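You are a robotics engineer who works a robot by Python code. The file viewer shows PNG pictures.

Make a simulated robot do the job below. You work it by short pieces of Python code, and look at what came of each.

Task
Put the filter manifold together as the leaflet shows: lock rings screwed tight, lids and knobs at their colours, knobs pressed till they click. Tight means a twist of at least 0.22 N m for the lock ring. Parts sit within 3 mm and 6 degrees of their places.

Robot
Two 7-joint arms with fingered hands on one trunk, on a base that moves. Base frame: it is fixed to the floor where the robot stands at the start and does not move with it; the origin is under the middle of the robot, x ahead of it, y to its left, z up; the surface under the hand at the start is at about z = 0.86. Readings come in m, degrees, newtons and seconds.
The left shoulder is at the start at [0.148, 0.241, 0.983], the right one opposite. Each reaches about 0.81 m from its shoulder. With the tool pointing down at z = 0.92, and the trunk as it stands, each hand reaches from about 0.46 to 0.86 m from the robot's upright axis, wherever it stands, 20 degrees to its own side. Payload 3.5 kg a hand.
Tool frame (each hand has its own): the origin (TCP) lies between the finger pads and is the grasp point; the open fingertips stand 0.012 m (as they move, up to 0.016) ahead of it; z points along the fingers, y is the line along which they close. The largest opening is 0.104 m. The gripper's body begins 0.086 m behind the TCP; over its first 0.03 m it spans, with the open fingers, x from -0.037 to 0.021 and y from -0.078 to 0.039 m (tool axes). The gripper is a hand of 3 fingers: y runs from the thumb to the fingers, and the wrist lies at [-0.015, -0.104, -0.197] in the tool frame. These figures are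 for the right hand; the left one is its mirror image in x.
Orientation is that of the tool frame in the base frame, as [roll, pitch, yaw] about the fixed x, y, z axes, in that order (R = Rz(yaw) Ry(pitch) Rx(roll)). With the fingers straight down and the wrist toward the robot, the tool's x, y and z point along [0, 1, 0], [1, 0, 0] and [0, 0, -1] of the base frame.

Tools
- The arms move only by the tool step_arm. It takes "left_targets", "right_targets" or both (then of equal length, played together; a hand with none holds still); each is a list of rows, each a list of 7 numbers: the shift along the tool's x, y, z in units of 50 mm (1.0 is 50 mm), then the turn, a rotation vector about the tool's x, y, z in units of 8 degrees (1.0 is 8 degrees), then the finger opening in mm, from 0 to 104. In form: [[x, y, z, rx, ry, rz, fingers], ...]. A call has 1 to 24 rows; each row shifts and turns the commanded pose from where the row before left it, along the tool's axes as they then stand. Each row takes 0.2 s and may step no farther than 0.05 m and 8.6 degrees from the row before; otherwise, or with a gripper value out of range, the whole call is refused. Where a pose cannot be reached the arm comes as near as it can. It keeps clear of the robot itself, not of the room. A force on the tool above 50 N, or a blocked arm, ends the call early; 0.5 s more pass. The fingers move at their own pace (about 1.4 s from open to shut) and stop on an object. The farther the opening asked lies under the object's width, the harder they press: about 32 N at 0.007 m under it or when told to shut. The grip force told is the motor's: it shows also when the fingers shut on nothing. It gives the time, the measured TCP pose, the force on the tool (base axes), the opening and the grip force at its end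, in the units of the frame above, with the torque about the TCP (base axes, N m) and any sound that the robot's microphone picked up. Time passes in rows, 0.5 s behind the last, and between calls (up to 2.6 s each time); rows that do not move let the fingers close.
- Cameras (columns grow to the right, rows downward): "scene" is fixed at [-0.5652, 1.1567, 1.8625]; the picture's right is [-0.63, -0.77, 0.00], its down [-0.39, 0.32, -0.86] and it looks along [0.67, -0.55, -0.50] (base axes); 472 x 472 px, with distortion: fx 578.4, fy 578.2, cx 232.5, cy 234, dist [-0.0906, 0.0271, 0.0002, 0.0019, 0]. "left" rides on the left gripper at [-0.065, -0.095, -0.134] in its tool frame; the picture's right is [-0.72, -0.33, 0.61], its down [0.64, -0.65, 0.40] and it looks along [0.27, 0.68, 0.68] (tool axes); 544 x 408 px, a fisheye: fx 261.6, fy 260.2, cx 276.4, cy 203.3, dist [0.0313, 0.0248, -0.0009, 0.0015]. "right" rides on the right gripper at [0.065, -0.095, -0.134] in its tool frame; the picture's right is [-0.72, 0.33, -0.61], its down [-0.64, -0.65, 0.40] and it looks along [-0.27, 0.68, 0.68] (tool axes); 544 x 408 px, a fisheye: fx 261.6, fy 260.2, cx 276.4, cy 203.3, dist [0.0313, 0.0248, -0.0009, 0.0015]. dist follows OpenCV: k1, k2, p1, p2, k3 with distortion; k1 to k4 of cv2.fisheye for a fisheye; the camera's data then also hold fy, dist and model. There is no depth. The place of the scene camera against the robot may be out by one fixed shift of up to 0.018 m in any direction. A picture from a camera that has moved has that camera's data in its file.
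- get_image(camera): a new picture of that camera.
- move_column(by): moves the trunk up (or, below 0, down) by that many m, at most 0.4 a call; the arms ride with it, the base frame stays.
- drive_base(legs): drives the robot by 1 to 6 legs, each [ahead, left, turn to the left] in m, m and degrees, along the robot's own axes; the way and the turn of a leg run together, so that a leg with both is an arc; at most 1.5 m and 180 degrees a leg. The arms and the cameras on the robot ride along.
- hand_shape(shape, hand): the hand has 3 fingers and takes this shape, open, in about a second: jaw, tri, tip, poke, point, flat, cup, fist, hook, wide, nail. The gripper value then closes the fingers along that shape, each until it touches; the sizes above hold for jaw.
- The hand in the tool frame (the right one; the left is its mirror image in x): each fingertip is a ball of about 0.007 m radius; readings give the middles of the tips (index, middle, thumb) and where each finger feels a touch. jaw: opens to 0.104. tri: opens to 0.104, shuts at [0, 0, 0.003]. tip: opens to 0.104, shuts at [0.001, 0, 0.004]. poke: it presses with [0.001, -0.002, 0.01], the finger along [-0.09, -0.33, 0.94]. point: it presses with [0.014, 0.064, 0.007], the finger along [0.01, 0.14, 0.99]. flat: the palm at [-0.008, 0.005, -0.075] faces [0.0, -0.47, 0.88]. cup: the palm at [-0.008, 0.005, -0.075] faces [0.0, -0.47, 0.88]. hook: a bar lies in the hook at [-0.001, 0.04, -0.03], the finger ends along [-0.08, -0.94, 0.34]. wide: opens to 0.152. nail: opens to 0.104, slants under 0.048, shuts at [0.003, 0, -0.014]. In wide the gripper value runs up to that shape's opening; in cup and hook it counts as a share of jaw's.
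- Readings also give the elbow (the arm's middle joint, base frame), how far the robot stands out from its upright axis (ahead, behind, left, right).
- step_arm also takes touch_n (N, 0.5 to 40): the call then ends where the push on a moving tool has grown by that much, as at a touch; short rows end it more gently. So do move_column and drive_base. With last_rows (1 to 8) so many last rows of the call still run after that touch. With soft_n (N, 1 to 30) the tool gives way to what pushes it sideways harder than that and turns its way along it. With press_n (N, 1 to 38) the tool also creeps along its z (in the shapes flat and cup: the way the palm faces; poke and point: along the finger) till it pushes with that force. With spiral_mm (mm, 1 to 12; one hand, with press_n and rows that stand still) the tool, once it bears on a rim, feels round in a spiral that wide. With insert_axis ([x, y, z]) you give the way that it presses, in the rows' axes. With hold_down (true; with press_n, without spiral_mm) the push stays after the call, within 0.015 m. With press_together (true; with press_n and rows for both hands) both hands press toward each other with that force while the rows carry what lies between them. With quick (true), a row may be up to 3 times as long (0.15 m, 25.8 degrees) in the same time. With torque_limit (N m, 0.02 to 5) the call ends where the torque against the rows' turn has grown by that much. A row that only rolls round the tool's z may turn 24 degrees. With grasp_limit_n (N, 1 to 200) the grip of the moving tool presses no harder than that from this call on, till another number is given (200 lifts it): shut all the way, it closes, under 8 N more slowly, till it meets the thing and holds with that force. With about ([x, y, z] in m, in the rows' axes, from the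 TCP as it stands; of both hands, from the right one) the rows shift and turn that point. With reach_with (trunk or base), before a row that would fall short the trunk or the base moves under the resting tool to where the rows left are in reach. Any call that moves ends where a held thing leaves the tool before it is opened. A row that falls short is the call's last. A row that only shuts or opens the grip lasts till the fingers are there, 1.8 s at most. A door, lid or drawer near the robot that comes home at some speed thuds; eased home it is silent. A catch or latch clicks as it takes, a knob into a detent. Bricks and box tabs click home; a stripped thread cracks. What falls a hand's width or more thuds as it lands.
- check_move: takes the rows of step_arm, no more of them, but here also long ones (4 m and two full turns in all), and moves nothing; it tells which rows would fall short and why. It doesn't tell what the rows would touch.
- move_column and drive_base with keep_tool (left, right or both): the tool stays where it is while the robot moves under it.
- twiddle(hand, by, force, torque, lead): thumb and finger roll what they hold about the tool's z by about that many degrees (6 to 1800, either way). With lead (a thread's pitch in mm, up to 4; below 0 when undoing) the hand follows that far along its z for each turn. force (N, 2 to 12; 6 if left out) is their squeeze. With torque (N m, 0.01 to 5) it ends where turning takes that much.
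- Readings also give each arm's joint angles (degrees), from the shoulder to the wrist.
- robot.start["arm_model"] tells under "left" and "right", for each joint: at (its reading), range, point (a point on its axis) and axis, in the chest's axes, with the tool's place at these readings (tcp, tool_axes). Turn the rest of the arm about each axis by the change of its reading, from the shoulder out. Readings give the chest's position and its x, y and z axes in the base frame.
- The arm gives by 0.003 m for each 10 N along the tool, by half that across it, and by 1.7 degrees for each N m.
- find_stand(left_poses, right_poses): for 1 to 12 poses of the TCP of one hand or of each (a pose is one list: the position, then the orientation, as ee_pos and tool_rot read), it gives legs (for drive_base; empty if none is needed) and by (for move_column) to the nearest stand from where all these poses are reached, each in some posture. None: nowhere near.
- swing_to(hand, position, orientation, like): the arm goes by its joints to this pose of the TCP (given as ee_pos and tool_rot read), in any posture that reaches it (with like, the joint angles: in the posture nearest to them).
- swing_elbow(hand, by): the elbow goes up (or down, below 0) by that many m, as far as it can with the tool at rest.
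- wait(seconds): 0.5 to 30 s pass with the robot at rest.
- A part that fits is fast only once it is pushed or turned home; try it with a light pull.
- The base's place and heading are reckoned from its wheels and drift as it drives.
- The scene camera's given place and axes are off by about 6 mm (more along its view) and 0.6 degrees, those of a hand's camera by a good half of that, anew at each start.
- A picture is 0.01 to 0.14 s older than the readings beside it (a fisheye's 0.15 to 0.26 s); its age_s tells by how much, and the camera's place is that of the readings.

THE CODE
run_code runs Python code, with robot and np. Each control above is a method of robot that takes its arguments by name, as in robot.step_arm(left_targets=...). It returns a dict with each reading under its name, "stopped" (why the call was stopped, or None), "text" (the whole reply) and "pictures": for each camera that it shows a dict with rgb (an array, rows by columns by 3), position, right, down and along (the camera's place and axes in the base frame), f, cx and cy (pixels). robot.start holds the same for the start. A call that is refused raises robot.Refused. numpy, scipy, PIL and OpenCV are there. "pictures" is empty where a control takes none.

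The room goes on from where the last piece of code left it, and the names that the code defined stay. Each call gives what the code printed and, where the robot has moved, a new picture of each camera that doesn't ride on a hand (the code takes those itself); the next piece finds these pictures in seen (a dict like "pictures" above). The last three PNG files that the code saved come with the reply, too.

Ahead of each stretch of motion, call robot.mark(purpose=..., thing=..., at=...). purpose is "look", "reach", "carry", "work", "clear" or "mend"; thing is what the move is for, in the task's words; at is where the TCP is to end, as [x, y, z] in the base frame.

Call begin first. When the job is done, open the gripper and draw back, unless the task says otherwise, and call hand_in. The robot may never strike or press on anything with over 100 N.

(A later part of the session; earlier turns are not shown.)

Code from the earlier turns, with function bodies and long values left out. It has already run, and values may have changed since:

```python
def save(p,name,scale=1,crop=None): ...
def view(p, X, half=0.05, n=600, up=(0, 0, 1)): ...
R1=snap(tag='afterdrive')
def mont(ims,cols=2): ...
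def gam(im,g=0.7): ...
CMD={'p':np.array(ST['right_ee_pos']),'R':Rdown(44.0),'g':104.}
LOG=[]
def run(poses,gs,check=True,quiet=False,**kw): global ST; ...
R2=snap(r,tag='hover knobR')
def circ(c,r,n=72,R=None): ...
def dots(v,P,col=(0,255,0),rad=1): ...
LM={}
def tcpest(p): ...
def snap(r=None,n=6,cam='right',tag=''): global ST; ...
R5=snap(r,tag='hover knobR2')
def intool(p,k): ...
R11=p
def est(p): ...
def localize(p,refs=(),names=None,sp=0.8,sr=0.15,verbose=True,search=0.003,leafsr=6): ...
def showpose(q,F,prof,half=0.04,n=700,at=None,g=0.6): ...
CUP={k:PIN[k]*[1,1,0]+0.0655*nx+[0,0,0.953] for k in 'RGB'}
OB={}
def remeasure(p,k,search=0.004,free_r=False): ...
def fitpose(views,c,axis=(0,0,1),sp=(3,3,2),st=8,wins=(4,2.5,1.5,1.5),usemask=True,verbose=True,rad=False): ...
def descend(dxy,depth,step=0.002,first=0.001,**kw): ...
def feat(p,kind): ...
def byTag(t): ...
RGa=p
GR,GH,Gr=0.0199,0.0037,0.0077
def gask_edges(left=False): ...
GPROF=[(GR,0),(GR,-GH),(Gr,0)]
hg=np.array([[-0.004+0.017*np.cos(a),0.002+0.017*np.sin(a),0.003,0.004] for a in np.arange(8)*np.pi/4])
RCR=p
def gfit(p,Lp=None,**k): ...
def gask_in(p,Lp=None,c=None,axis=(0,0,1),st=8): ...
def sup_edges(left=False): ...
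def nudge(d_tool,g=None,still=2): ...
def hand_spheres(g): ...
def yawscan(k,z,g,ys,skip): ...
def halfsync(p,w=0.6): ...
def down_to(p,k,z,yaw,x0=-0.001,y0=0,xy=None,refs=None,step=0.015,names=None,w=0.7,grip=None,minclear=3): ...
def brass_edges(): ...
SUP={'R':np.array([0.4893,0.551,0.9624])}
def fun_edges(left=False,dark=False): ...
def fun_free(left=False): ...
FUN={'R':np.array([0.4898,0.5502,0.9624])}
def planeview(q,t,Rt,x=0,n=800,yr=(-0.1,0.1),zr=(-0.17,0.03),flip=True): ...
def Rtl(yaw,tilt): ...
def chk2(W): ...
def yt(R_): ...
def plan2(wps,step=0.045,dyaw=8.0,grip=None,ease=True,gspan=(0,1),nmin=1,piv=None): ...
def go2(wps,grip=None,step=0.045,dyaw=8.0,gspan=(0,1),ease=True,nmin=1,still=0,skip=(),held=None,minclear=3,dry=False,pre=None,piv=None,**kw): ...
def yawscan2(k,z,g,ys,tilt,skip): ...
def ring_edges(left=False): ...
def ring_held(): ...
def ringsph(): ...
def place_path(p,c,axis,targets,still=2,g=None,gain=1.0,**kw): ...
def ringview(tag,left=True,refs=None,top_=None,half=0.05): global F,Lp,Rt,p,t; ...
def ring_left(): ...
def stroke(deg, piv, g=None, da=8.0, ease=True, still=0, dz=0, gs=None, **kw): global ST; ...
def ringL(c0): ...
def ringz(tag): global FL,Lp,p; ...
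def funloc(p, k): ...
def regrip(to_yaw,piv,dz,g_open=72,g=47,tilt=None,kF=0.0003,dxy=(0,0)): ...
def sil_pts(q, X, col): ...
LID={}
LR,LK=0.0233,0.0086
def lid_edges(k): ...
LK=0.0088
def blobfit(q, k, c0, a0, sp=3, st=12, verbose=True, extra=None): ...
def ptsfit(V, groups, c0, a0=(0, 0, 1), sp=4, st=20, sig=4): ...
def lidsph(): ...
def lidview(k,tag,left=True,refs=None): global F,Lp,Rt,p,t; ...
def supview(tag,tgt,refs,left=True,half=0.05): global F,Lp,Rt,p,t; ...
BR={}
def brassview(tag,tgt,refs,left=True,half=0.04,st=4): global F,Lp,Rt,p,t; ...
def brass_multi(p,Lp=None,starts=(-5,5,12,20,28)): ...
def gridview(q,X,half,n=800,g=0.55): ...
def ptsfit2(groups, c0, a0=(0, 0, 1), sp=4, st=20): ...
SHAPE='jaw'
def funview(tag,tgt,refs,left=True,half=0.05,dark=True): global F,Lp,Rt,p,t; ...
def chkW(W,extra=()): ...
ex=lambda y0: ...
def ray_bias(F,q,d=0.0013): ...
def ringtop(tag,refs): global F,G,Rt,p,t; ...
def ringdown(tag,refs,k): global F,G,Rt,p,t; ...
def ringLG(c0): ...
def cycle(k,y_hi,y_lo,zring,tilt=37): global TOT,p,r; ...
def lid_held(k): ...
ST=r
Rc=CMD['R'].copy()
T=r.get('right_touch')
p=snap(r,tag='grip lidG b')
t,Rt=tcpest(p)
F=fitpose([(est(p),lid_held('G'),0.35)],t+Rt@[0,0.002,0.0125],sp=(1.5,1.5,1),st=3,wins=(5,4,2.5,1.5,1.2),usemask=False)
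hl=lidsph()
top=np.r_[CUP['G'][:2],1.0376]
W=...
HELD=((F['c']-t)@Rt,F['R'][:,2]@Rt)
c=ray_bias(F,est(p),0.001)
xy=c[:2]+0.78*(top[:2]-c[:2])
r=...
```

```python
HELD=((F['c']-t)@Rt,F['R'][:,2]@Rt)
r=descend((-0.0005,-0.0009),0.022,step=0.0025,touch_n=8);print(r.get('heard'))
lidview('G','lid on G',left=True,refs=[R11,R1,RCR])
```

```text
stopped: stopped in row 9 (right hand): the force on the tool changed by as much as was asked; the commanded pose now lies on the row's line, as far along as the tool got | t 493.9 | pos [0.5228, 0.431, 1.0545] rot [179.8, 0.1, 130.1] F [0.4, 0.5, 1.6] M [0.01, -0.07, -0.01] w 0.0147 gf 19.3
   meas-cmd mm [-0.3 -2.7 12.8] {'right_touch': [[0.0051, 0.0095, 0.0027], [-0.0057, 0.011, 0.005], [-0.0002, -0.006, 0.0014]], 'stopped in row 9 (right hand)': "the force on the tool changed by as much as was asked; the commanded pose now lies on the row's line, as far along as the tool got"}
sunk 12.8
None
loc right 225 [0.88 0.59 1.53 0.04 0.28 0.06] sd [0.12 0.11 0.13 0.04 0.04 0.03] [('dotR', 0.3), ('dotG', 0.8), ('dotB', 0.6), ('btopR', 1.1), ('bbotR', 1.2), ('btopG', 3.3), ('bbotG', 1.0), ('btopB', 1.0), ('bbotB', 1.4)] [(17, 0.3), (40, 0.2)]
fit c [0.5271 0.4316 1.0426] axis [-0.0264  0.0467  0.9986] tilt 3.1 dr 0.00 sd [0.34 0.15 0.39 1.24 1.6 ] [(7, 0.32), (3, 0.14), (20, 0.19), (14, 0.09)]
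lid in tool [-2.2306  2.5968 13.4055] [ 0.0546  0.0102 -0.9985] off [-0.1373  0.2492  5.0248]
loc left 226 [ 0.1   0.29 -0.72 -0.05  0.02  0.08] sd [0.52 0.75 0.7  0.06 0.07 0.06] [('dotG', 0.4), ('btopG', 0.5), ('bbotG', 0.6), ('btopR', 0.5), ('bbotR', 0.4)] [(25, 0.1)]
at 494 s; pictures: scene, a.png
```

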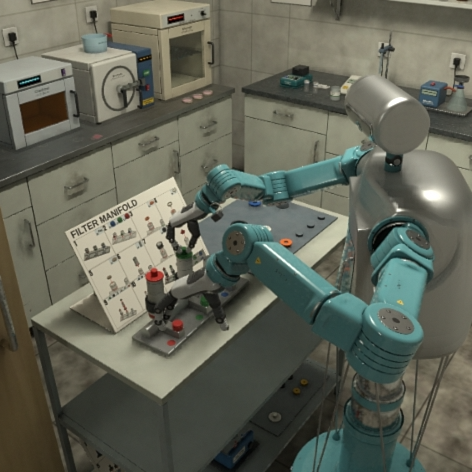

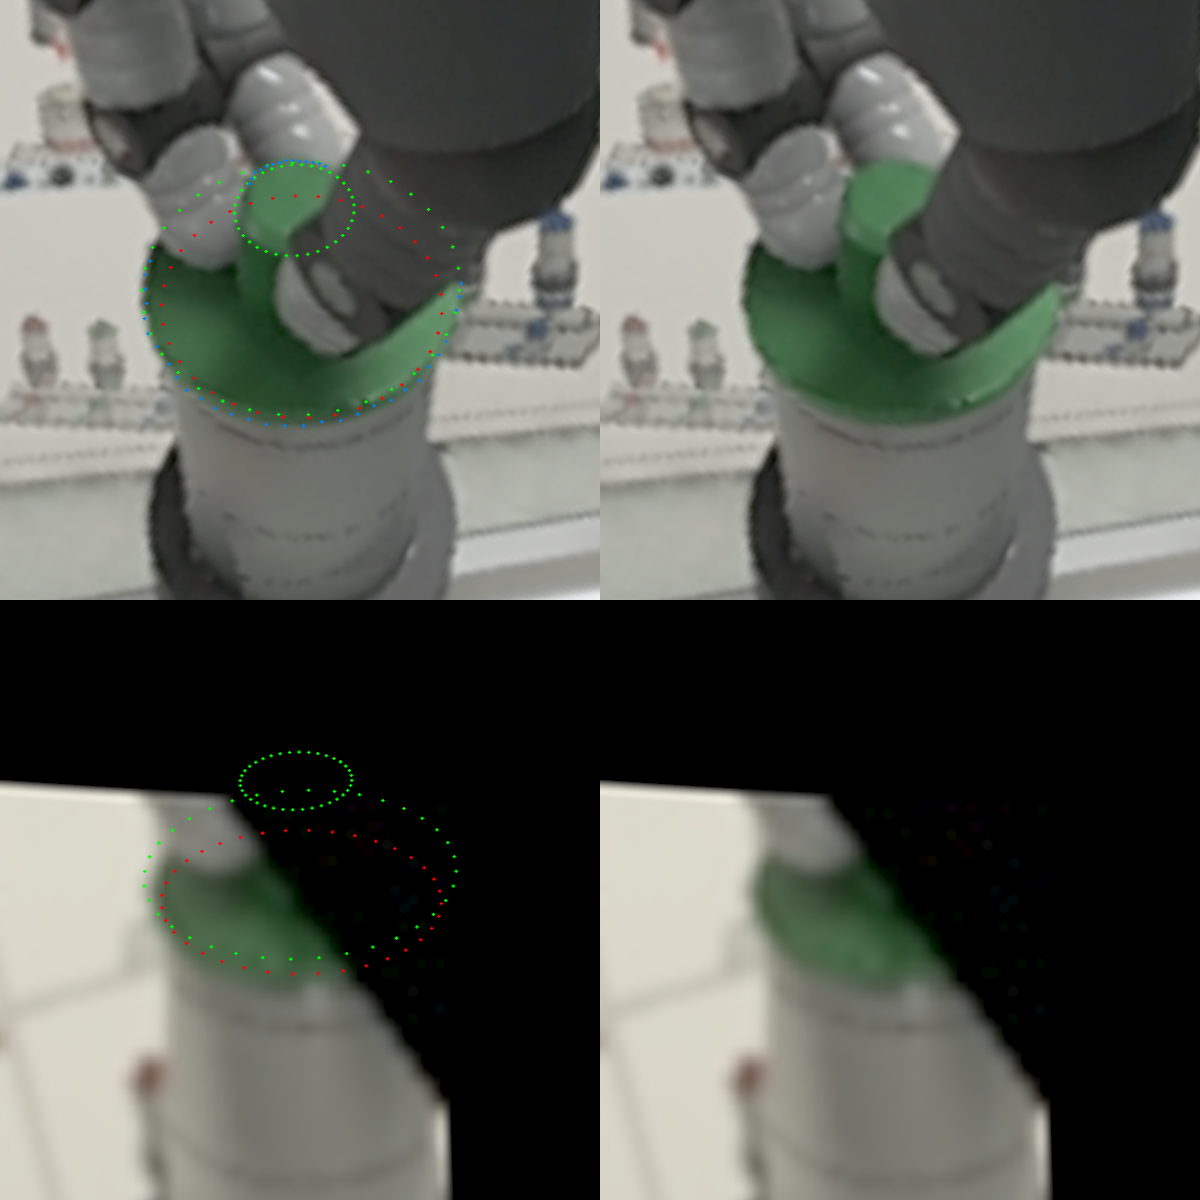

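```python
OB['funG']=[CUP['G'][0],CUP['G'][1],0.0245,0.96,1.042];OB['lkG']=[CUP['G'][0],CUP['G'][1],0.010,1.04,1.059]
robot.mark(purpose='clear',thing='green lid',at=[0.523,0.431,1.088])
c=CMD['p'].copy();Rc=CMD['R'].copy()
r=run([(c+[0,0,0.0005],Rc),(c+[0,0,0.001],Rc),(c+[0,0,0.003],Rc),(c+[0,0,0.015],Rc),(c+[0,0,0.034],Rc)],[17.,25.,33.,35.,36.],check=False)
g_=LM['gask3']['c'].copy();yawscan2(g_,0.882,56,[45,55,62,75],0,['gask3'])
pg=np.array([-0.0004,0.001,0])
W=[(0.54,0.34,1.08,45,0),(0.575,0.10,0.99,58,0),(g_[0],g_[1]+0.004,0.94,62,0),(g_[0],g_[1],0.922,62,0),(g_[0],g_[1],0.910,62,0)]
go2(W,grip=56,piv=pg,dry=True)
robot.mark(purpose='reach',thing='gasket',at=[0.583,-0.011,0.882])
r=go2(W,grip=56,still=2,minclear=8,piv=pg);print(r['right_joint angles'],r['right_elbow'])
p=snap(r,tag='hover gask3');localize(p,[R5,R2,RGa]);F=remeasure(p,'gask3');print(intool(p,'gask3')*1000)
v=view(est(p),g_,0.06,600);dots(v,circ(g_,GR,36));save(gam(v,0.7),'a.png');save(p['rgb'],'b.png',2)
```

```text
stopped: None | t 495.9 | pos [0.522, 0.4323, 1.0882] rot [179.9, 0.0, 130.1] F [0.5, -0.4, -0.8] M [0.0, 0.0, 0.01] w 0.0365 gf 0.0
   meas-cmd mm [-0.8  1.3 -0.3] {}
45 {'sup3': (12.6, 0, 7)} | ok
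55 {'sup3': (18.7, 0, 7)} | ok
62 {} | ok
75 {} | ok
rows 13 clearance {'lkG': (18.1, 0, 0)}
None
rows 13 clearance {'lkG': (18.1, 0, 0)}
stopped: None | t 499.1 | pos [0.5817, -0.0122, 0.9106] rot [-179.8, -0.6, 151.9] F [-0.5, -0.3, -0.5] M [0.01, 0.0, 0.0] w 0.0542 gf 0.1
   meas-cmd mm [-0.7 -0.6  0.6] {'right_mean force': [0.38, -0.22, -0.13]}
[36.5, 109.2, -82.6, 125.8, 24.4, -6.1, 54.6] [0.4646, -0.2679, 1.3243]
loc right 227 [-0.41 -0.82 -0.62  0.16 -0.06  0.06] sd [0.17 0.13 0.24 0.03 0.02 0.02] [('gask3', 0.3), ('btopB', 0.4), ('bbotB', 0.6)] [(46, 0.2), (30, 0.2), (31, 0.1)]
gask3 shift mm [-0.1 -0.1  0. ] rms 0.09 n 0.76 r 19.91
[-1.0477  2.8144 29.3969]
at 499 s; pictures: scene, a.png, b.png
```

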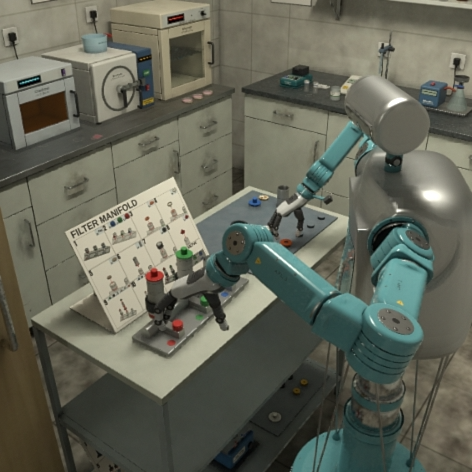

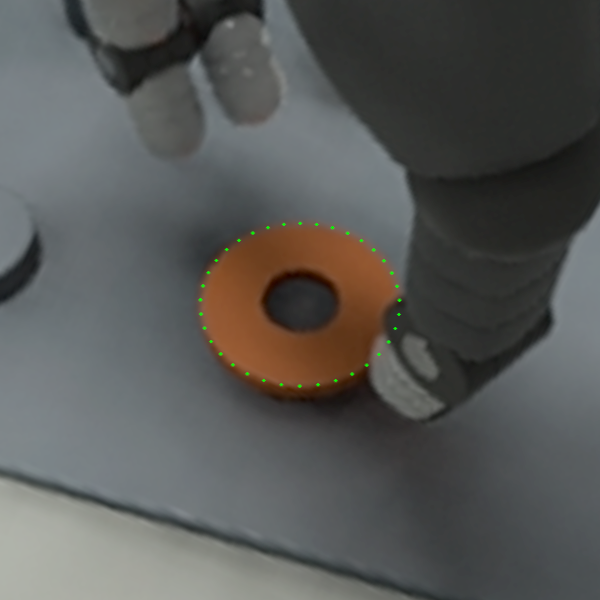

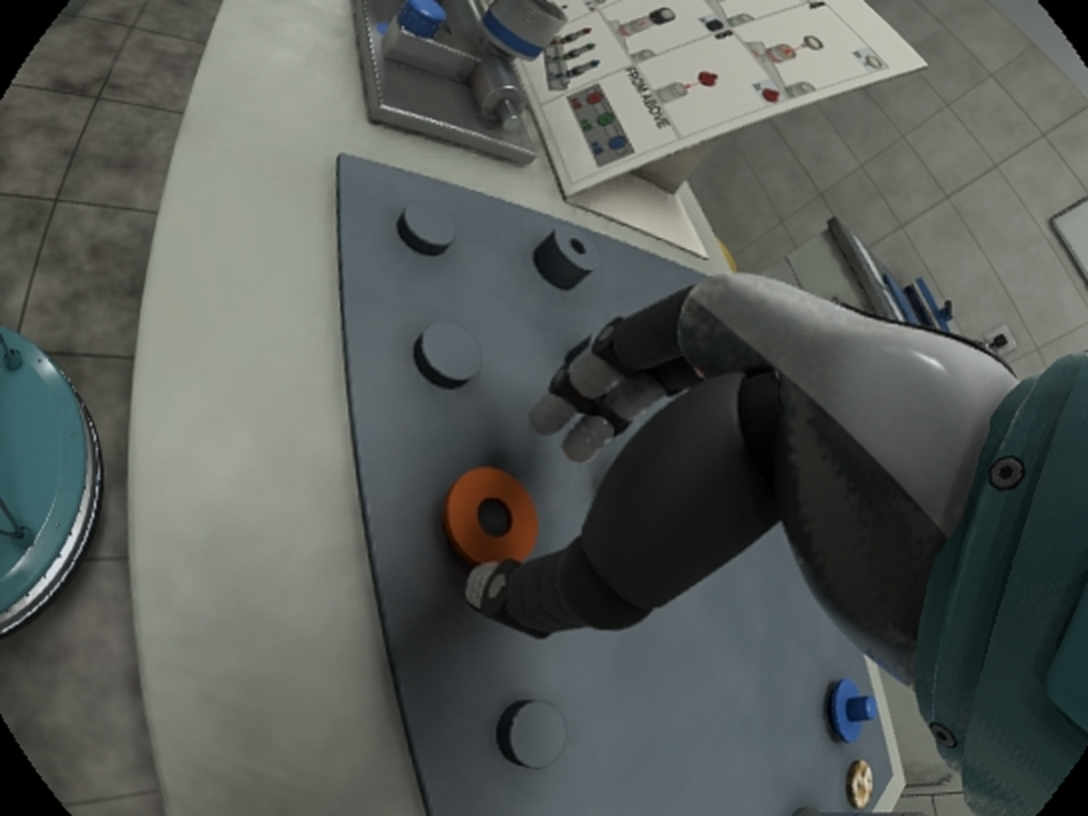

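```python
g_=F['c'].copy();halfsync(p,0.6)
r=go2([(g_[0],g_[1],0.897,62,0),(g_[0],g_[1],0.8816,62,0)],piv=pg,step=0.009,skip=['gask3'],still=2,grip=52)
p=snap(r,tag='at gask3');localize(p,[R5,R2,RGa]);t,Rt=tcpest(p)
F=fitpose([(est(p),gask_edges(),0.4)],g_,sp=(2,2,0.3),st=1,usemask=False);print(t,(F['c']-t)@Rt*1000,r['right_fingertips'])
save(showpose(est(p),F,GPROF,0.04,600)['rgb'],'a.png')
```

```text
rows 5 clearance {}
stopped: None | t 500.5 | pos [0.5825, -0.0111, 0.8816] rot [-179.8, -0.1, 152.4] F [0.0, 0.2, -0.2] M [0.02, 0.01, -0.01] w 0.0527 gf 0.0
   meas-cmd mm [0.1 0.6 0. ] {'right_mean force': [0.22, -0.06, -0.38]}
loc right 228 [-0.32  0.29 -1.1  -0.08 -0.01  0.07] sd [0.32 0.22 0.37 0.05 0.03 0.04] [] [(37, 0.2), (29, 0.2), (21, 0.1)]
fit c [ 0.5834 -0.0112  0.8806] axis [ 0.0012 -0.0101  0.9999] tilt 0.6 dr 0.00 sd [0.22 0.18 0.29 0.67 0.51] [(21, 0.17), (15, 0.26), (20, 0.1), (4, 0.41)]
[ 0.5822 -0.0108  0.8805] [-1.249   0.1804 -0.1076] [[0.0094, 0.0334, 0.0033], [-0.009, 0.0332, 0.0041], [-0.0012, -0.0349, 0.0028]]
at 501 s; pictures: scene, a.png
```

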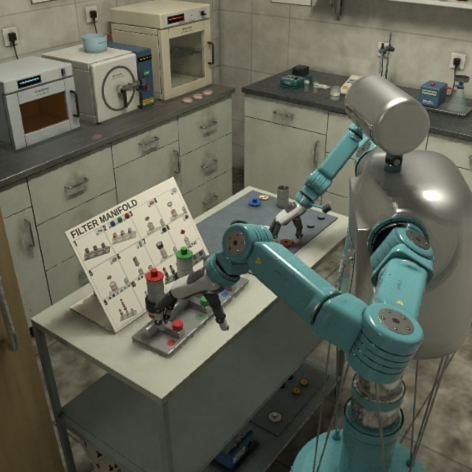

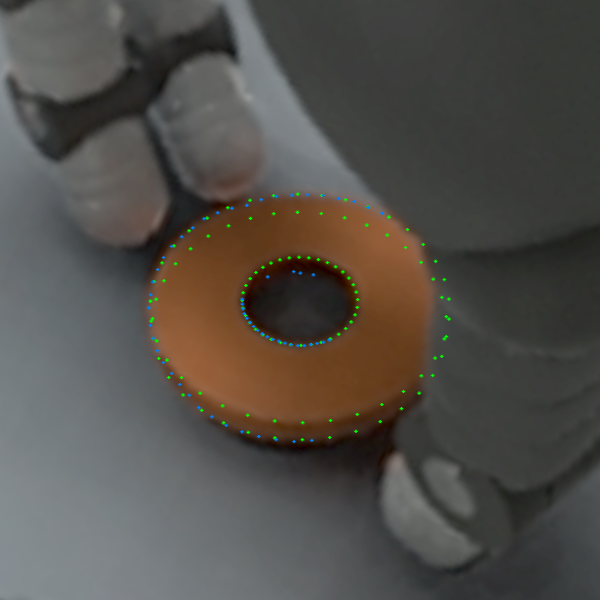

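```python
c=CMD['p']+CMD['R']@np.array([-0.0009,-0.0003,-0.0013]);Rc=CMD['R'].copy()
r=run([(c,Rc)]*3,[48.,44.,44.],check=False)
p=snap(r,tag='at gask3 b');localize(p,[R5,R2,RGa]);t,Rt=tcpest(p)
F=fitpose([(est(p),gask_edges(),0.4)],F['c'],sp=(1,1,0.3),st=1,usemask=False);print(t,(F['c']-t)@Rt*1000)
```

```text
stopped: None | t 501.5 | pos [0.5835, -0.0108, 0.8817] rot [-179.8, -0.1, 152.4] F [0.4, -0.1, -0.2] M [0.01, 0.01, 0.0] w 0.0421 gf 0.2
   meas-cmd mm [ 0.5  1.5 -1.2] {'right_mean force': [-0.13, -0.18, 0.04]}
loc right 229 [-0.54 -0.63 -0.51 -0.05 -0.02  0.02] sd [0.32 0.22 0.3  0.04 0.03 0.04] [('bbotB', 0.3)] [(37, 0.2), (29, 0.2), (21, 0.1)]
fit c [ 0.584  -0.0096  0.8807] axis [ 0.0012 -0.0084  1.    ] tilt 0.5 dr 0.00 sd [0.21 0.18 0.28 0.67 0.52] [(21, 0.18), (14, 0.19), (20, 0.09), (8, 0.44)]
[ 0.583  -0.0114  0.8812] [-0.1044  2.1208  0.4943]
at 501 s; pictures: scene
```

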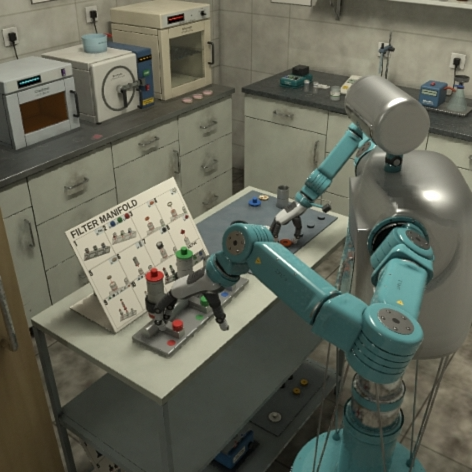

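```python
r=run([(c,Rc)]*4,[39.5,35.5,31.5,31.5],check=False)
LM['gask3']['alive']=False
p=snap(r,tag='grip gask3');localize(p,[R5,R2,RGa])
F=fitpose([(est(p),gask_edges(),0.4)],F['c'],sp=(2,2,0.7),st=4,usemask=False)
t,Rt=tcpest(p);HELD=((F['c']-t)@Rt,F['R'][:,2]@Rt);print(HELD,t)
save(showpose(est(p),F,GPROF,0.04,600)['rgb'],'a.png')
OB.pop('gask3');B_=np.r_[CUP['B'][:2],0.9555]
for y in [35,50,62,75]: yawscan2(CUP['B'],0.966,44,[y],0,['cupB'])
```

```text
stopped: None | t 503.2 | pos [0.5835, -0.0107, 0.8817] rot [-179.8, -0.1, 152.4] F [-0.3, 0.8, 0.7] M [0.02, 0.03, 0.02] w 0.033 gf 8.5
   meas-cmd mm [ 0.5  1.6 -1.2] {'right_mean force': [0.1, -0.1, -0.04], 'right_touch': [[0.0073, 0.0204, 0.0039], [-0.0057, 0.0198, 0.0044], [-0.0005, -0.0179, 0.003]]}
loc right 230 [-0.54 -0.52 -0.45 -0.04 -0.03  0.05] sd [0.32 0.21 0.29 0.04 0.03 0.04] [('bbotB', 0.3)] [(37, 0.2), (29, 0.2), (21, 0.2)]
fit c [ 0.5837 -0.0092  0.8807] axis [0.0111 0.0098 0.9999] tilt 0.8 dr 0.00 sd [0.44 0.33 0.62 1.08 0.72] [(15, 0.23), (15, 0.28), (20, 0.09), (4, 0.53)]
(array([0.0003, 0.0021, 0.0006]), array([-0.0043,  0.01  , -0.9999])) [ 0.583  -0.0112  0.8812]
35 {} | ok
50 {} | ok
62 {} | ok
75 {} | ok
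at 503 s; pictures: scene, a.png
```

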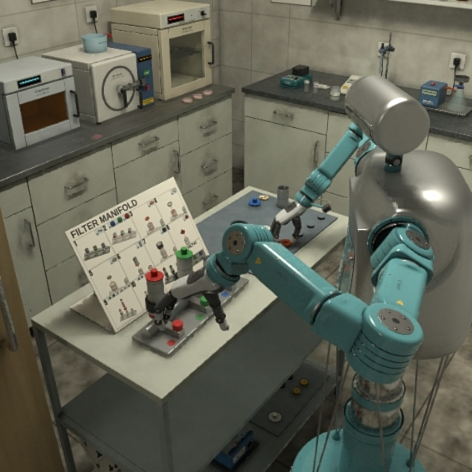

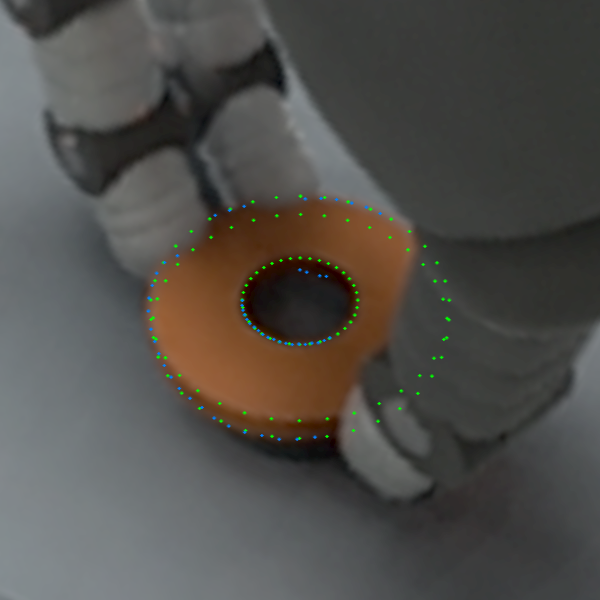

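```python
halfsync(p,0.6);c=F['c']
W=[(c[0],c[1],0.905,62,0),(c[0]-0.002,c[1]+0.045,0.975,62,0),(0.572,0.19,1.002,62,0),(B_[0]+0.001,B_[1]-0.02,1.0,62,0),(B_[0],B_[1],0.986,62,0),(B_[0],B_[1],0.9755,62,0)]
robot.mark(purpose='carry',thing='gasket',at=[0.564,0.311,0.966])
r=go2(W,piv=HELD[0],held=hg,still=2);print(r.get('right_touch'),r['right_joint angles'])
RB_=[R5,R2,RGa,R11]
def gaskview(tag,half=0.045,sp=(1,1,0.5)):
    global p,F,t,Rt
    p=snap(ST,tag=tag);localize(p,RB_);t,Rt=tcpest(p)
    F=gfit(p,sp=sp,st=3);print(t,(F['c']-t)@Rt*1000,F['R'][:,2]@Rt,'off',(F['c']-B_)*1000)
    a=showpose(est(p),F,GPROF,half,700,at=(F['c']+B_)/2);dots(a,circ(B_,0.0243,36),(255,0,0));dots(a,circ(LM['btopB']['c'],LM['btopB']['r'],36),(255,255,0))
    save(mont([a,gam(view(est(p),(F['c']+B_)/2,half,700),0.6)]),'a.png')
gaskview('gask over B')
```

```text
rows 11 clearance {'cupB': (9.6, 10, 0)}
stopped: None | t 506.1 | pos [0.5661, 0.3139, 0.9751] rot [179.7, 0.0, 151.8] F [0.2, 1.3, 0.2] M [-0.03, 0.0, 0.04] w 0.0332 gf 8.1
   meas-cmd mm [ 1.6  3.8 -1. ] {'right_mean force': [0.16, 0.01, -0.17], 'right_touch': [[0.0063, 0.0201, 0.0043], [-0.0073, 0.0206, 0.004], [-0.0003, -0.0174, 0.0024]]}
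[[0.0063, 0.0201, 0.0043], [-0.0073, 0.0206, 0.004], [-0.0003, -0.0174, 0.0024]] [41.9, 40.7, -39.6, 115.1, 38.4, -80.1, 30.5]
loc right 231 [ 0.54 -0.78  1.18 -0.28  0.04  0.04] sd [0.08 0.07 0.21 0.05 0.03 0.03] [('dotB', 0.2), ('btopR', 0.6), ('bbotR', 0.6), ('btopG', 1.2), ('bbotG', 1.7), ('btopB', 1.0), ('bbotB', 0.9)] [(8, 0.3), (24, 0.2), (4, 1.1)]
fit c [0.5674 0.3143 0.9753] axis [-0.0094  0.0236  0.9997] tilt 1.5 dr 0.00 sd [0.32 0.25 0.45 0.99 0.7 ] [(18, 0.23), (15, 0.11), (20, 0.18), (8, 0.53)]
[0.5666 0.3131 0.9763] [-0.1256  1.3782  0.9371] [ 0.0177  0.0169 -0.9997] off [ 2.1503  2.1513 19.8461]
at 506 s; pictures: scene, a.png
```

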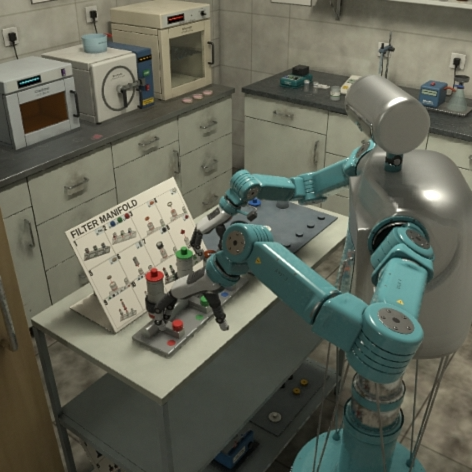

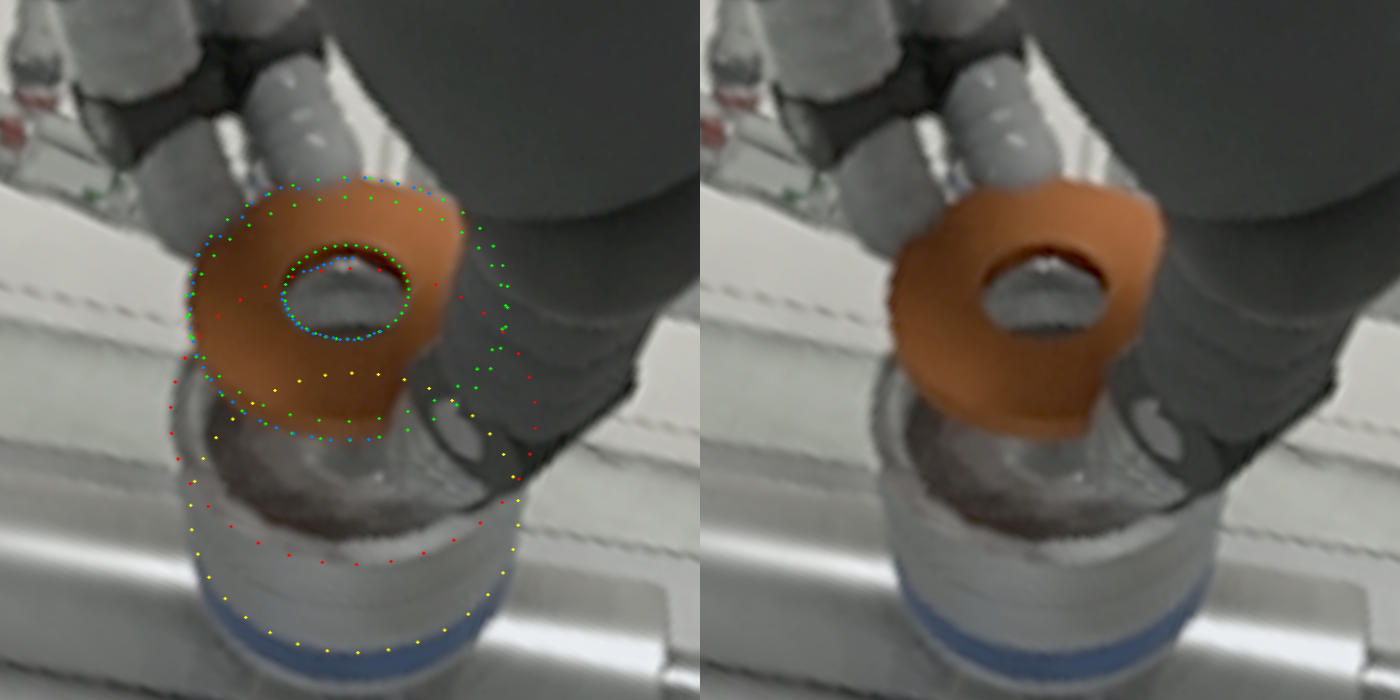

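```python
HELD=((F['c']-t)@Rt,F['R'][:,2]@Rt);c=F['c'];xy=c[:2]+0.72*(B_[:2]-[0.0003,0.0001]-c[:2])
r=place_path(p,c,[0,0,1],[(np.r_[xy,z],1) for z in (c[2]-0.003,c[2]-0.006,c[2]-0.0088)],still=2)
gaskview('gask at B',0.04)
```

```text
stopped: None | t 507.1 | pos [0.5643, 0.3101, 0.9679] rot [179.7, 0.0, 151.8] F [0.1, 0.0, 0.7] M [-0.02, -0.01, -0.03] w 0.0332 gf 7.4
   meas-cmd mm [1.6 1.6 0.6] {'right_mean force': [-0.23, 0.19, 0.12], 'right_touch': [[0.0061, 0.0199, 0.0042], [-0.0072, 0.0201, 0.0039], [-0.0001, -0.0181, 0.0031]]}
loc right 232 [ 0.09 -0.16 -0.1  -0.22  0.02 -0.01] sd [0.08 0.07 0.19 0.05 0.03 0.02] [('dotB', 0.4), ('btopR', 0.5), ('bbotR', 0.6), ('btopG', 1.2), ('bbotG', 1.7), ('btopB', 0.7), ('bbotB', 0.9)] [(8, 0.2), (23, 0.2), (4, 0.9)]
fit c [0.5653 0.3112 0.9667] axis [-0.0124  0.0124  0.9998] tilt 1.0 dr 0.00 sd [0.31 0.25 0.44 0.94 0.7 ] [(18, 0.1), (15, 0.18), (20, 0.18), (10, 0.49)]
[0.5644 0.3099 0.9678] [-0.1793  1.4977  1.1388] [ 0.0153  0.0066 -0.9999] off [ 0.0126 -0.9534 11.1686]
at 507 s; pictures: scene, a.png
```

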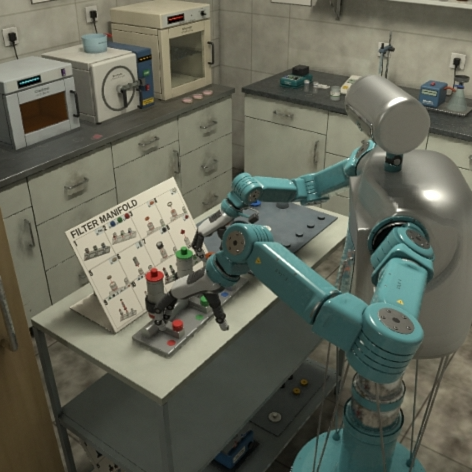

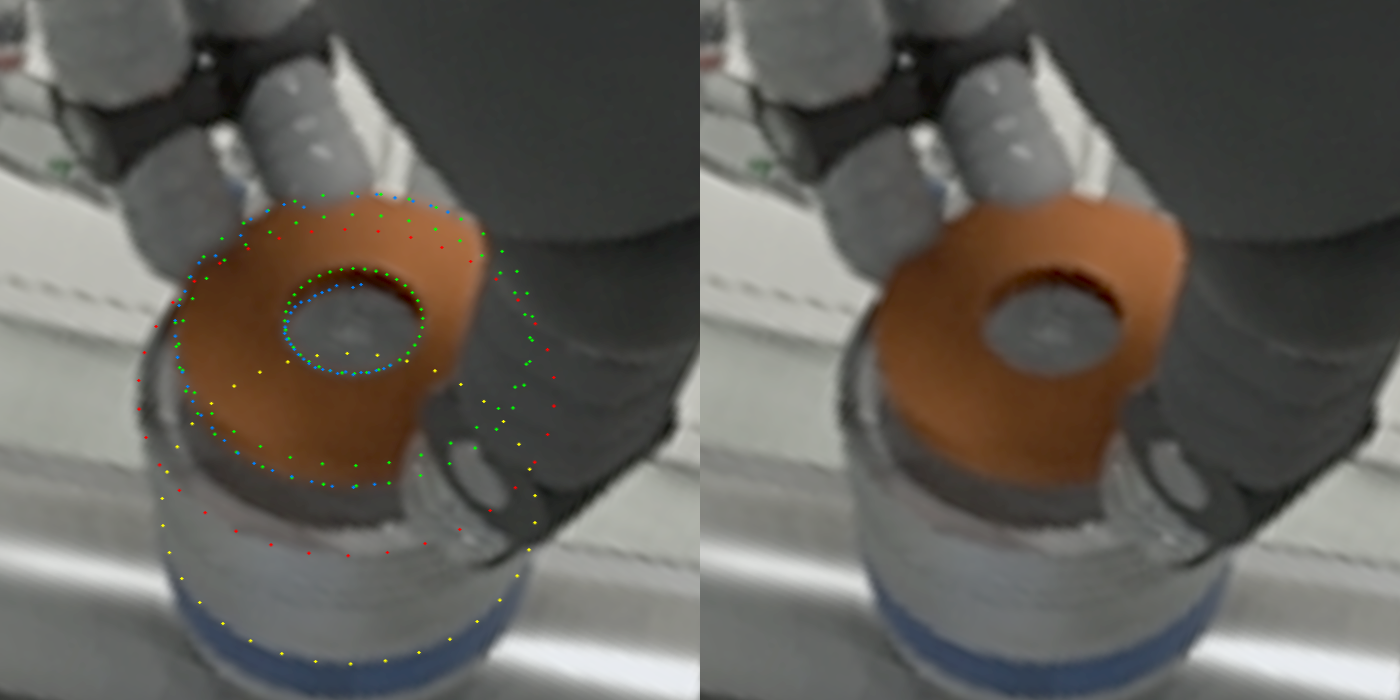

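```python
np.set_printoptions(precision=4,suppress=True,linewidth=160)
for k,v in OB.items(): print(k,v)
for k,v in LM.items(): print(k,{a:(np.round(b,4) if not isinstance(b,(str,bool)) else b) for a,b in v.items()})
print(CUP,SUP,FUN,LID,BR,CMD,HELD,SHAPE)
print(ST['text'])
```

```text
cupR [np.float64(0.4893245906344655), np.float64(0.5504327319813376), 0.026, 0.915, 0.965]
pinR [np.float64(0.42750290794948204), np.float64(0.5302640985298749), 0.015, 0.87, 0.9185]
cupG [np.float64(0.5272264123887995), np.float64(0.4313281801202937), 0.026, 0.915, 0.965]
pinG [np.float64(0.46474004496175897), np.float64(0.41192684305409), 0.015, 0.87, 0.9185]
cupB [np.float64(0.5652500927052412), np.float64(0.3121283982669451), 0.026, 0.915, 0.9554999999999999]
pinB [np.float64(0.5032938375437118), np.float64(0.29327690143508633), 0.015, 0.87, 0.9185]
sup3 [np.float64(0.6699480163664003), np.float64(0.011037504843480256), np.float64(0.024226126598769195), 0.86, np.float64(0.8995365078236026)]
ring2 [np.float64(0.7538822129918382), np.float64(0.04755859556128401), 0.03, 0.86, np.float64(0.8949056681467046)]
fun3 [np.float64(0.7967473249098053), np.float64(-0.20026847462557662), 0.022, 0.86, 0.942]
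lidB [np.float64(0.8701414889410441), np.float64(-0.1265191689023503), 0.0235, 0.86, 0.878]
brass3 [np.float64(0.8876042005925703), np.float64(-0.18722938135928724), 0.018, 0.86, 0.8714999999999999]
st1 [np.float64(0.6032246925312752), np.float64(-0.09258347756520885), 0.012, 0.86, 0.8755]
st3 [np.float64(0.6384415048043295), np.float64(-0.2382758928509287), 0.012, 0.86, 0.8755]
funR [np.float64(0.4893245906344655), np.float64(0.5504327319813376), 0.0245, 0.96, 1.042]
lkB [np.float64(0.8701414889410441), np.float64(-0.1265191689023503), 0.009, 0.86, 0.895]
ringR [np.float64(0.4893245906344655), np.float64(0.5504327319813376), 0.0295, 0.942, 0.971]
lkR [np.float64(0.4893245906344655), np.float64(0.5504327319813376), 0.01, 1.04, 1.059]
st_s1 [0.635, 0.1565, 0.016, 0.86, 0.891]
st_s2 [0.6524, 0.0835, 0.016, 0.86, 0.891]
funG [np.float64(0.5272264123887995), np.float64(0.4313281801202937), 0.0245, 0.96, 1.042]
ringG [np.float64(0.5272264123887995), np.float64(0.4313281801202937), 0.0295, 0.942, 0.971]
lkG [np.float64(0.5272264123887995), np.float64(0.4313281801202937), 0.01, 1.04, 1.059]
gask1 {'c': array([0.5496, 0.1365, 0.8806]), 'r': np.float64(0.02), 'kind': 'orange', 'arc': array([180,  95]), 'typ': 'gask', 'alive': False}
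gask2 {'c': array([0.564 , 0.0604, 0.8805]), 'r': np.float64(0.02), 'kind': 'orange', 'arc': array([180,  95]), 'typ': 'gask', 'alive': False}
gask3 {'c': array([ 0.5833, -0.0109,  0.8806]), 'r': np.float64(0.02), 'kind': 'orange', 'arc': array([180,  95]), 'typ': 'gask', 'alive': False}
sup1 {'c': array([0.635 , 0.1565, 0.8993]), 'r': np.float64(0.0242), 'kind': 'lum', 'arc': array([180, 100]), 'typ': 'sup', 'alive': False}
sup2 {'c': array([0.6524, 0.0835, 0.8993]), 'r': np.float64(0.0242), 'kind': 'lum', 'arc': array([180, 100]), 'typ': 'sup', 'alive': False}
sup3 {'c': array([0.6702, 0.0107, 0.8993]), 'r': np.float64(0.0242), 'kind': 'lum', 'arc': array([180, 100]), 'typ': 'sup', 'alive': True}
ring1 {'c': array([0.8301, 0.168 , 0.8943]), 'r': np.float64(0.022), 'kind': 'dark', 'arc': array([180, 110]), 'typ': 'ring', 'alive': False}
ring2 {'c': array([0.7547, 0.0473, 0.8943]), 'r': np.float64(0.022), 'kind': 'dark', 'arc': array([180, 110]), 'typ': 'ring', 'alive': True}
ring3 {'c': array([ 0.7085, -0.1316,  0.8943]), 'r': np.float64(0.022), 'kind': 'dark', 'arc': array([180, 110]), 'typ': 'ring', 'alive': False}
knobR {'c': array([0.7061, 0.1913, 0.8826]), 'r': np.float64(0.0138), 'kind': 'red', 'arc': array([180,  95]), 'typ': 'knob', 'alive': False}
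knobG {'c': array([0.7393, 0.1507, 0.8826]), 'r': np.float64(0.0138), 'kind': 'green', 'arc': array([180,  95]), 'typ': 'knob', 'alive': False}
knobB {'c': array([ 0.6748, -0.2282,  0.8826]), 'r': np.float64(0.0138), 'kind': 'blue', 'arc': array([180,  95]), 'typ': 'knob', 'alive': False}
Traceback (most recent call last):
  File "code238", line 3, in <module>
    for k,v in LM.items(): print(k,{a:(np.round(b,4) if not isinstance(b,(str,bool)) else b) for a,b in v.items()})
                                       ~~~~~~~~^^^^^
TypeError: unsupported operand type(s) for *: 'NoneType' and 'float'
at 507 s; pictures: none, as the robot has not moved
```

```python
print([(k,v['alive']) for k,v in LM.items() if v.get('alive',True)])
print(CUP,SUP,FUN,LID,BR,CMD,HELD,SHAPE)
print(ST['text'])
c=CMD['p']+np.array([-0.0001,0.0008,-0.001])
r=run([(c,CMD['R'].copy())]*3,[CMD['g']]*3)
gaskview('g3 over2')
```

```text
[('sup3', True), ('ring2', True), ('dotR', True), ('dotG', True), ('dotB', True), ('btopR', True), ('bbotR', True), ('btopG', True), ('bbotG', True), ('btopB', True), ('bbotB', True)]
{'R': array([0.4893, 0.5504, 0.955 ]), 'G': array([0.5272, 0.4313, 0.955 ]), 'B': array([0.5653, 0.3121, 0.955 ])} {'R': array([0.4893, 0.551 , 0.9624]), 'G': array([0.5276, 0.4309, 0.9627])} {'R': array([0.4898, 0.5502, 0.9624]), 'G': array([0.5277, 0.4309, 0.9627])} {'R': array([0.861 , 0.0537, 0.8768]), 'B': array([ 0.8701, -0.1265,  0.8766]), 'G': array([ 0.8641, -0.0155,  0.8771])} {'brass2': array([ 0.7844, -0.122 ,  0.8711]), 'brass3': array([ 0.8876, -0.1872,  0.8712]), 'fun3': array([ 0.7967, -0.2003,  0.8655]), 'fun2': array([ 0.7942, -0.022 ,  0.8659])} {'p': array([0.5627, 0.3085, 0.9673]), 'R': array([[-0.8829,  0.4695,  0.    ],
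       [ 0.4695,  0.8829,  0.    ],
       [ 0.    ,  0.    , -1.    ]]), 'g': 31.5} (array([-0.0001,  0.0014,  0.0009]), array([ 0.0177,  0.0169, -0.9997])) jaw
clock: 507.1
left_ee_pos: [0.1543, 0.6668, 1.1563]
left_tool_rot: [-179.9, -0.1, 133.9]
left_wrist_force: [0.1, 0.1, 0.5]
left_mean force: [0.16, -0.26, -0.2]
left_moment: [-0.01, 0.04, 0.0]
left_grip_width: 0.1034
left_gripper_force: 0.0
left_shape: jaw
left_fingertips: [[-0.0055, 0.0581, 0.0029], [0.0108, 0.0588, 0.0044], [0.0003, -0.0594, 0.0026]]
left_joint angles: [123.1, 80.4, -101.6, 122.8, 77.4, -73.9, 44.3]
left_elbow: [-0.2051, 0.5718, 1.292]
right_ee_pos: [0.5643, 0.3101, 0.9679]
right_tool_rot: [179.7, 0.0, 151.8]
right_wrist_force: [0.1, 0.0, 0.7]
right_mean force: [-0.23, 0.19, 0.12]
right_moment: [-0.02, -0.01, -0.03]
right_grip_width: 0.0332
right_gripper_force: 7.4
right_shape: tri
right_fingertips: [[0.0075, 0.0236, 0.0035], [-0.009, 0.024, 0.0031], [0.0009, -0.0246, 0.0031]]
right_touch: [[0.0061, 0.0199, 0.0042], [-0.0072, 0.0201, 0.0039], [-0.0001, -0.0181, 0.0031]]
right_joint angles: [40.4, 41.2, -39.8, 115.5, 37.5, -78.8, 30.7]
right_elbow: [0.5253, -0.053, 1.0775]
right joints allow a turn about the tool's z of: [130.0, -190.0]
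trunk travel left (down, up): [-0.357, 0.397]
robot x, y, heading: [0.0776, 0.1061, 44.2]
stands out: [0.555, 0.24, 0.6, 0.501]
chest position: [0.1017, 0.1265, 1.2622]
chest axes: [[0.7164, 0.6923, -0.0862], [-0.6949, 0.7191, 0.0], [0.062, 0.0599, 0.9963]]
stopped: None | t 507.8 | pos [0.565, 0.31, 0.9669] rot [179.6, 0.1, 151.8] F [-0.6, 0.0, 1.4] M [0.01, 0.01, 0.0] w 0.0337 gf 8.6
   meas-cmd mm [2.4 0.7 0.6] {'right_mean force': [0.42, -0.16, 0.42], 'right_touch': [[0.0065, 0.0196, 0.0044], [-0.0067, 0.0203, 0.0051], [0.0002, -0.0186, 0.0035]]}
loc right 233 [-0.4  -0.14  0.07 -0.23  0.12 -0.01] sd [0.08 0.07 0.19 0.05 0.03 0.02] [('dotB', 0.3), ('btopR', 0.6), ('bbotR', 0.6), ('btopG', 1.3), ('bbotG', 1.4), ('btopB', 0.8), ('bbotB', 0.9)] [(8, 0.2), (24, 0.1), (4, 1.1)]
fit c [0.5654 0.3112 0.9658] axis [-0.0205  0.0145  0.9997] tilt 1.4 dr 0.00 sd [0.31 0.25 0.44 0.99 0.71] [(16, 0.17), (15, 0.11), (20, 0.15), (10, 0.48)]
[0.5646 0.3099 0.967 ] [-0.1321  1.5375  1.1247] [ 0.0231  0.0055 -0.9997] off [ 0.1966 -0.9772 10.3496]
at 508 s; pictures: scene, a.png
```

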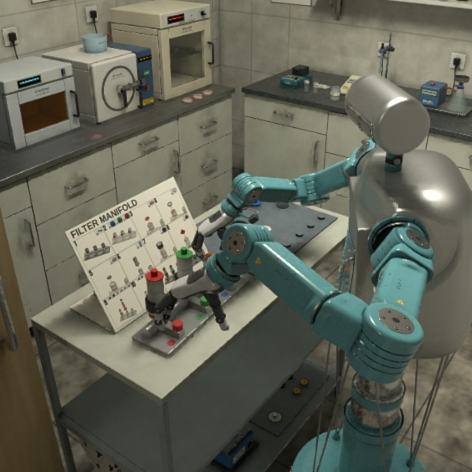

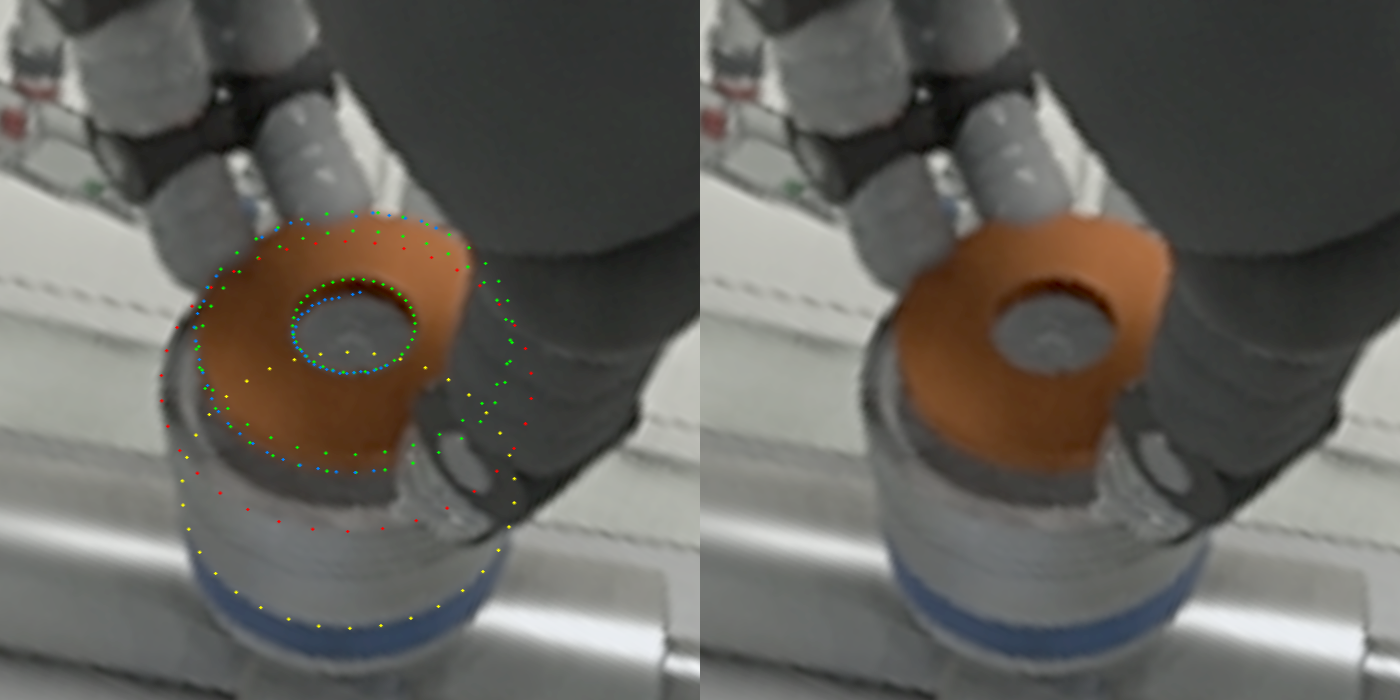

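```python
c=CMD['p']+np.array([-0.0003,0.0009,-0.0003])
r=run([(c,CMD['R'].copy())]*3,[CMD['g']]*3)
gaskview('g3 over3')
for s in LOG[-40:]:
    pass
```

```text
stopped: None | t 508.9 | pos [0.5648, 0.3107, 0.9667] rot [179.6, 0.1, 151.8] F [-0.4, -0.9, 2.7] M [-0.01, -0.02, 0.0] w 0.033 gf 10.3
   meas-cmd mm [2.5 0.5 0.7] {'right_mean force': [0.03, -0.59, 1.81], 'right_touch': [[0.006, 0.0197, 0.004], [-0.0083, 0.0196, 0.0056], [-0.0006, -0.0178, 0.0031]]}
loc right 234 [-0.58  0.51 -0.22 -0.2   0.08 -0.02] sd [0.08 0.07 0.19 0.05 0.03 0.03] [('dotB', 0.3), ('btopR', 0.8), ('bbotR', 0.7), ('btopG', 1.4), ('bbotG', 1.4), ('btopB', 0.8), ('bbotB', 1.2)] [(8, 0.3), (23, 0.1), (4, 1.2)]
fit c [0.5655 0.3124 0.9655] axis [-0.0263  0.0161  0.9995] tilt 1.8 dr 0.00 sd [0.31 0.24 0.44 1.02 0.71] [(16, 0.15), (15, 0.11), (20, 0.19), (12, 0.51)]
[0.5642 0.3112 0.9665] [-0.6004  1.6493  1.021 ] [ 0.0285  0.005  -0.9996] off [0.2851 0.2488 9.9638]
at 509 s; pictures: scene, a.png
```

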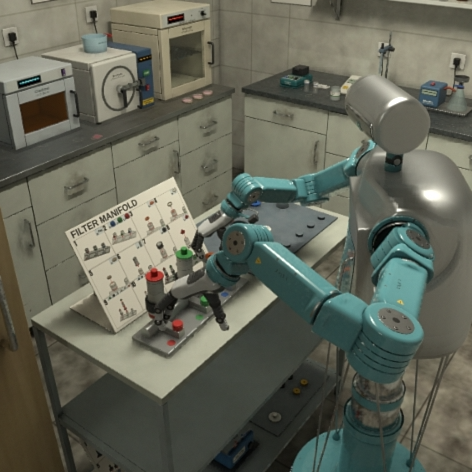

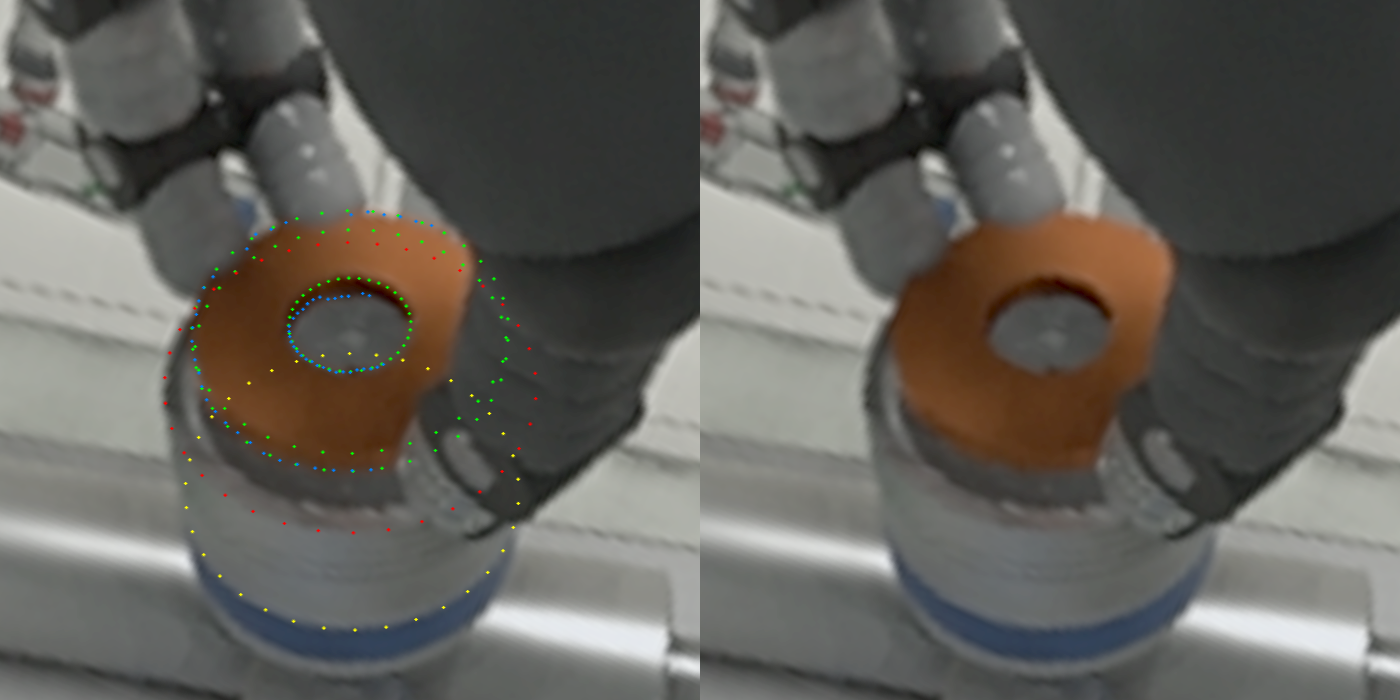

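```python
c=CMD['p'].copy();Rc=CMD['R'].copy()
robot.mark(purpose='clear',thing='gasket',at=[float(c[0]),float(c[1]),float(c[2]+0.036)])
zs=[0.0004,0.0004,0.002,0.012,0.024,0.036,0.036,0.036]
r=run([(c+[0,0,z],Rc) for z in zs],[46.]*len(zs))
print(r.get('heard'))
p=snap(r,tag='g3 released');localize(p,RB_)
G=gask_in(p,None,c=B_-[0,0,0.003]);print((G['c']-B_)*1000)
a=showpose(est(p),G,GPROF,0.04,700);dots(a,circ(B_,0.0243,36),(255,0,0))
save(mont([a,gam(view(est(p),G['c'],0.04,700),0.6)]),'a.png')
```

```text
stopped: None | t 511.5 | pos [0.5646, 0.311, 1.0027] rot [179.6, 0.1, 151.8] F [0.7, 0.4, -0.6] M [-0.01, 0.02, -0.03] w 0.0448 gf 0.0
   meas-cmd mm [2.3 0.8 0.7] {'right_mean force': [0.19, 0.28, 0.46]}
None
loc right 235 [-0.53 -0.55  0.29 -0.26  0.13 -0.05] sd [0.09 0.08 0.24 0.05 0.04 0.03] [('dotB', 0.4), ('btopR', 0.8), ('bbotR', 0.8), ('btopG', 1.6), ('bbotG', 1.6), ('btopB', 0.8), ('bbotB', 1.4)] [(5, 0.5), (23, 0.2), (4, 0.7)]
fit c [0.5653 0.3117 0.9527] axis [-0.0228 -0.0304  0.9993] tilt 2.2 dr -0.00 sd [0.72 0.43 1.32 1.48 1.23] [(23, 0.26), (26, 0.1), (23, 0.09)]
[ 0.0656 -0.4118 -2.7642]
at 512 s; pictures: scene, a.png
```

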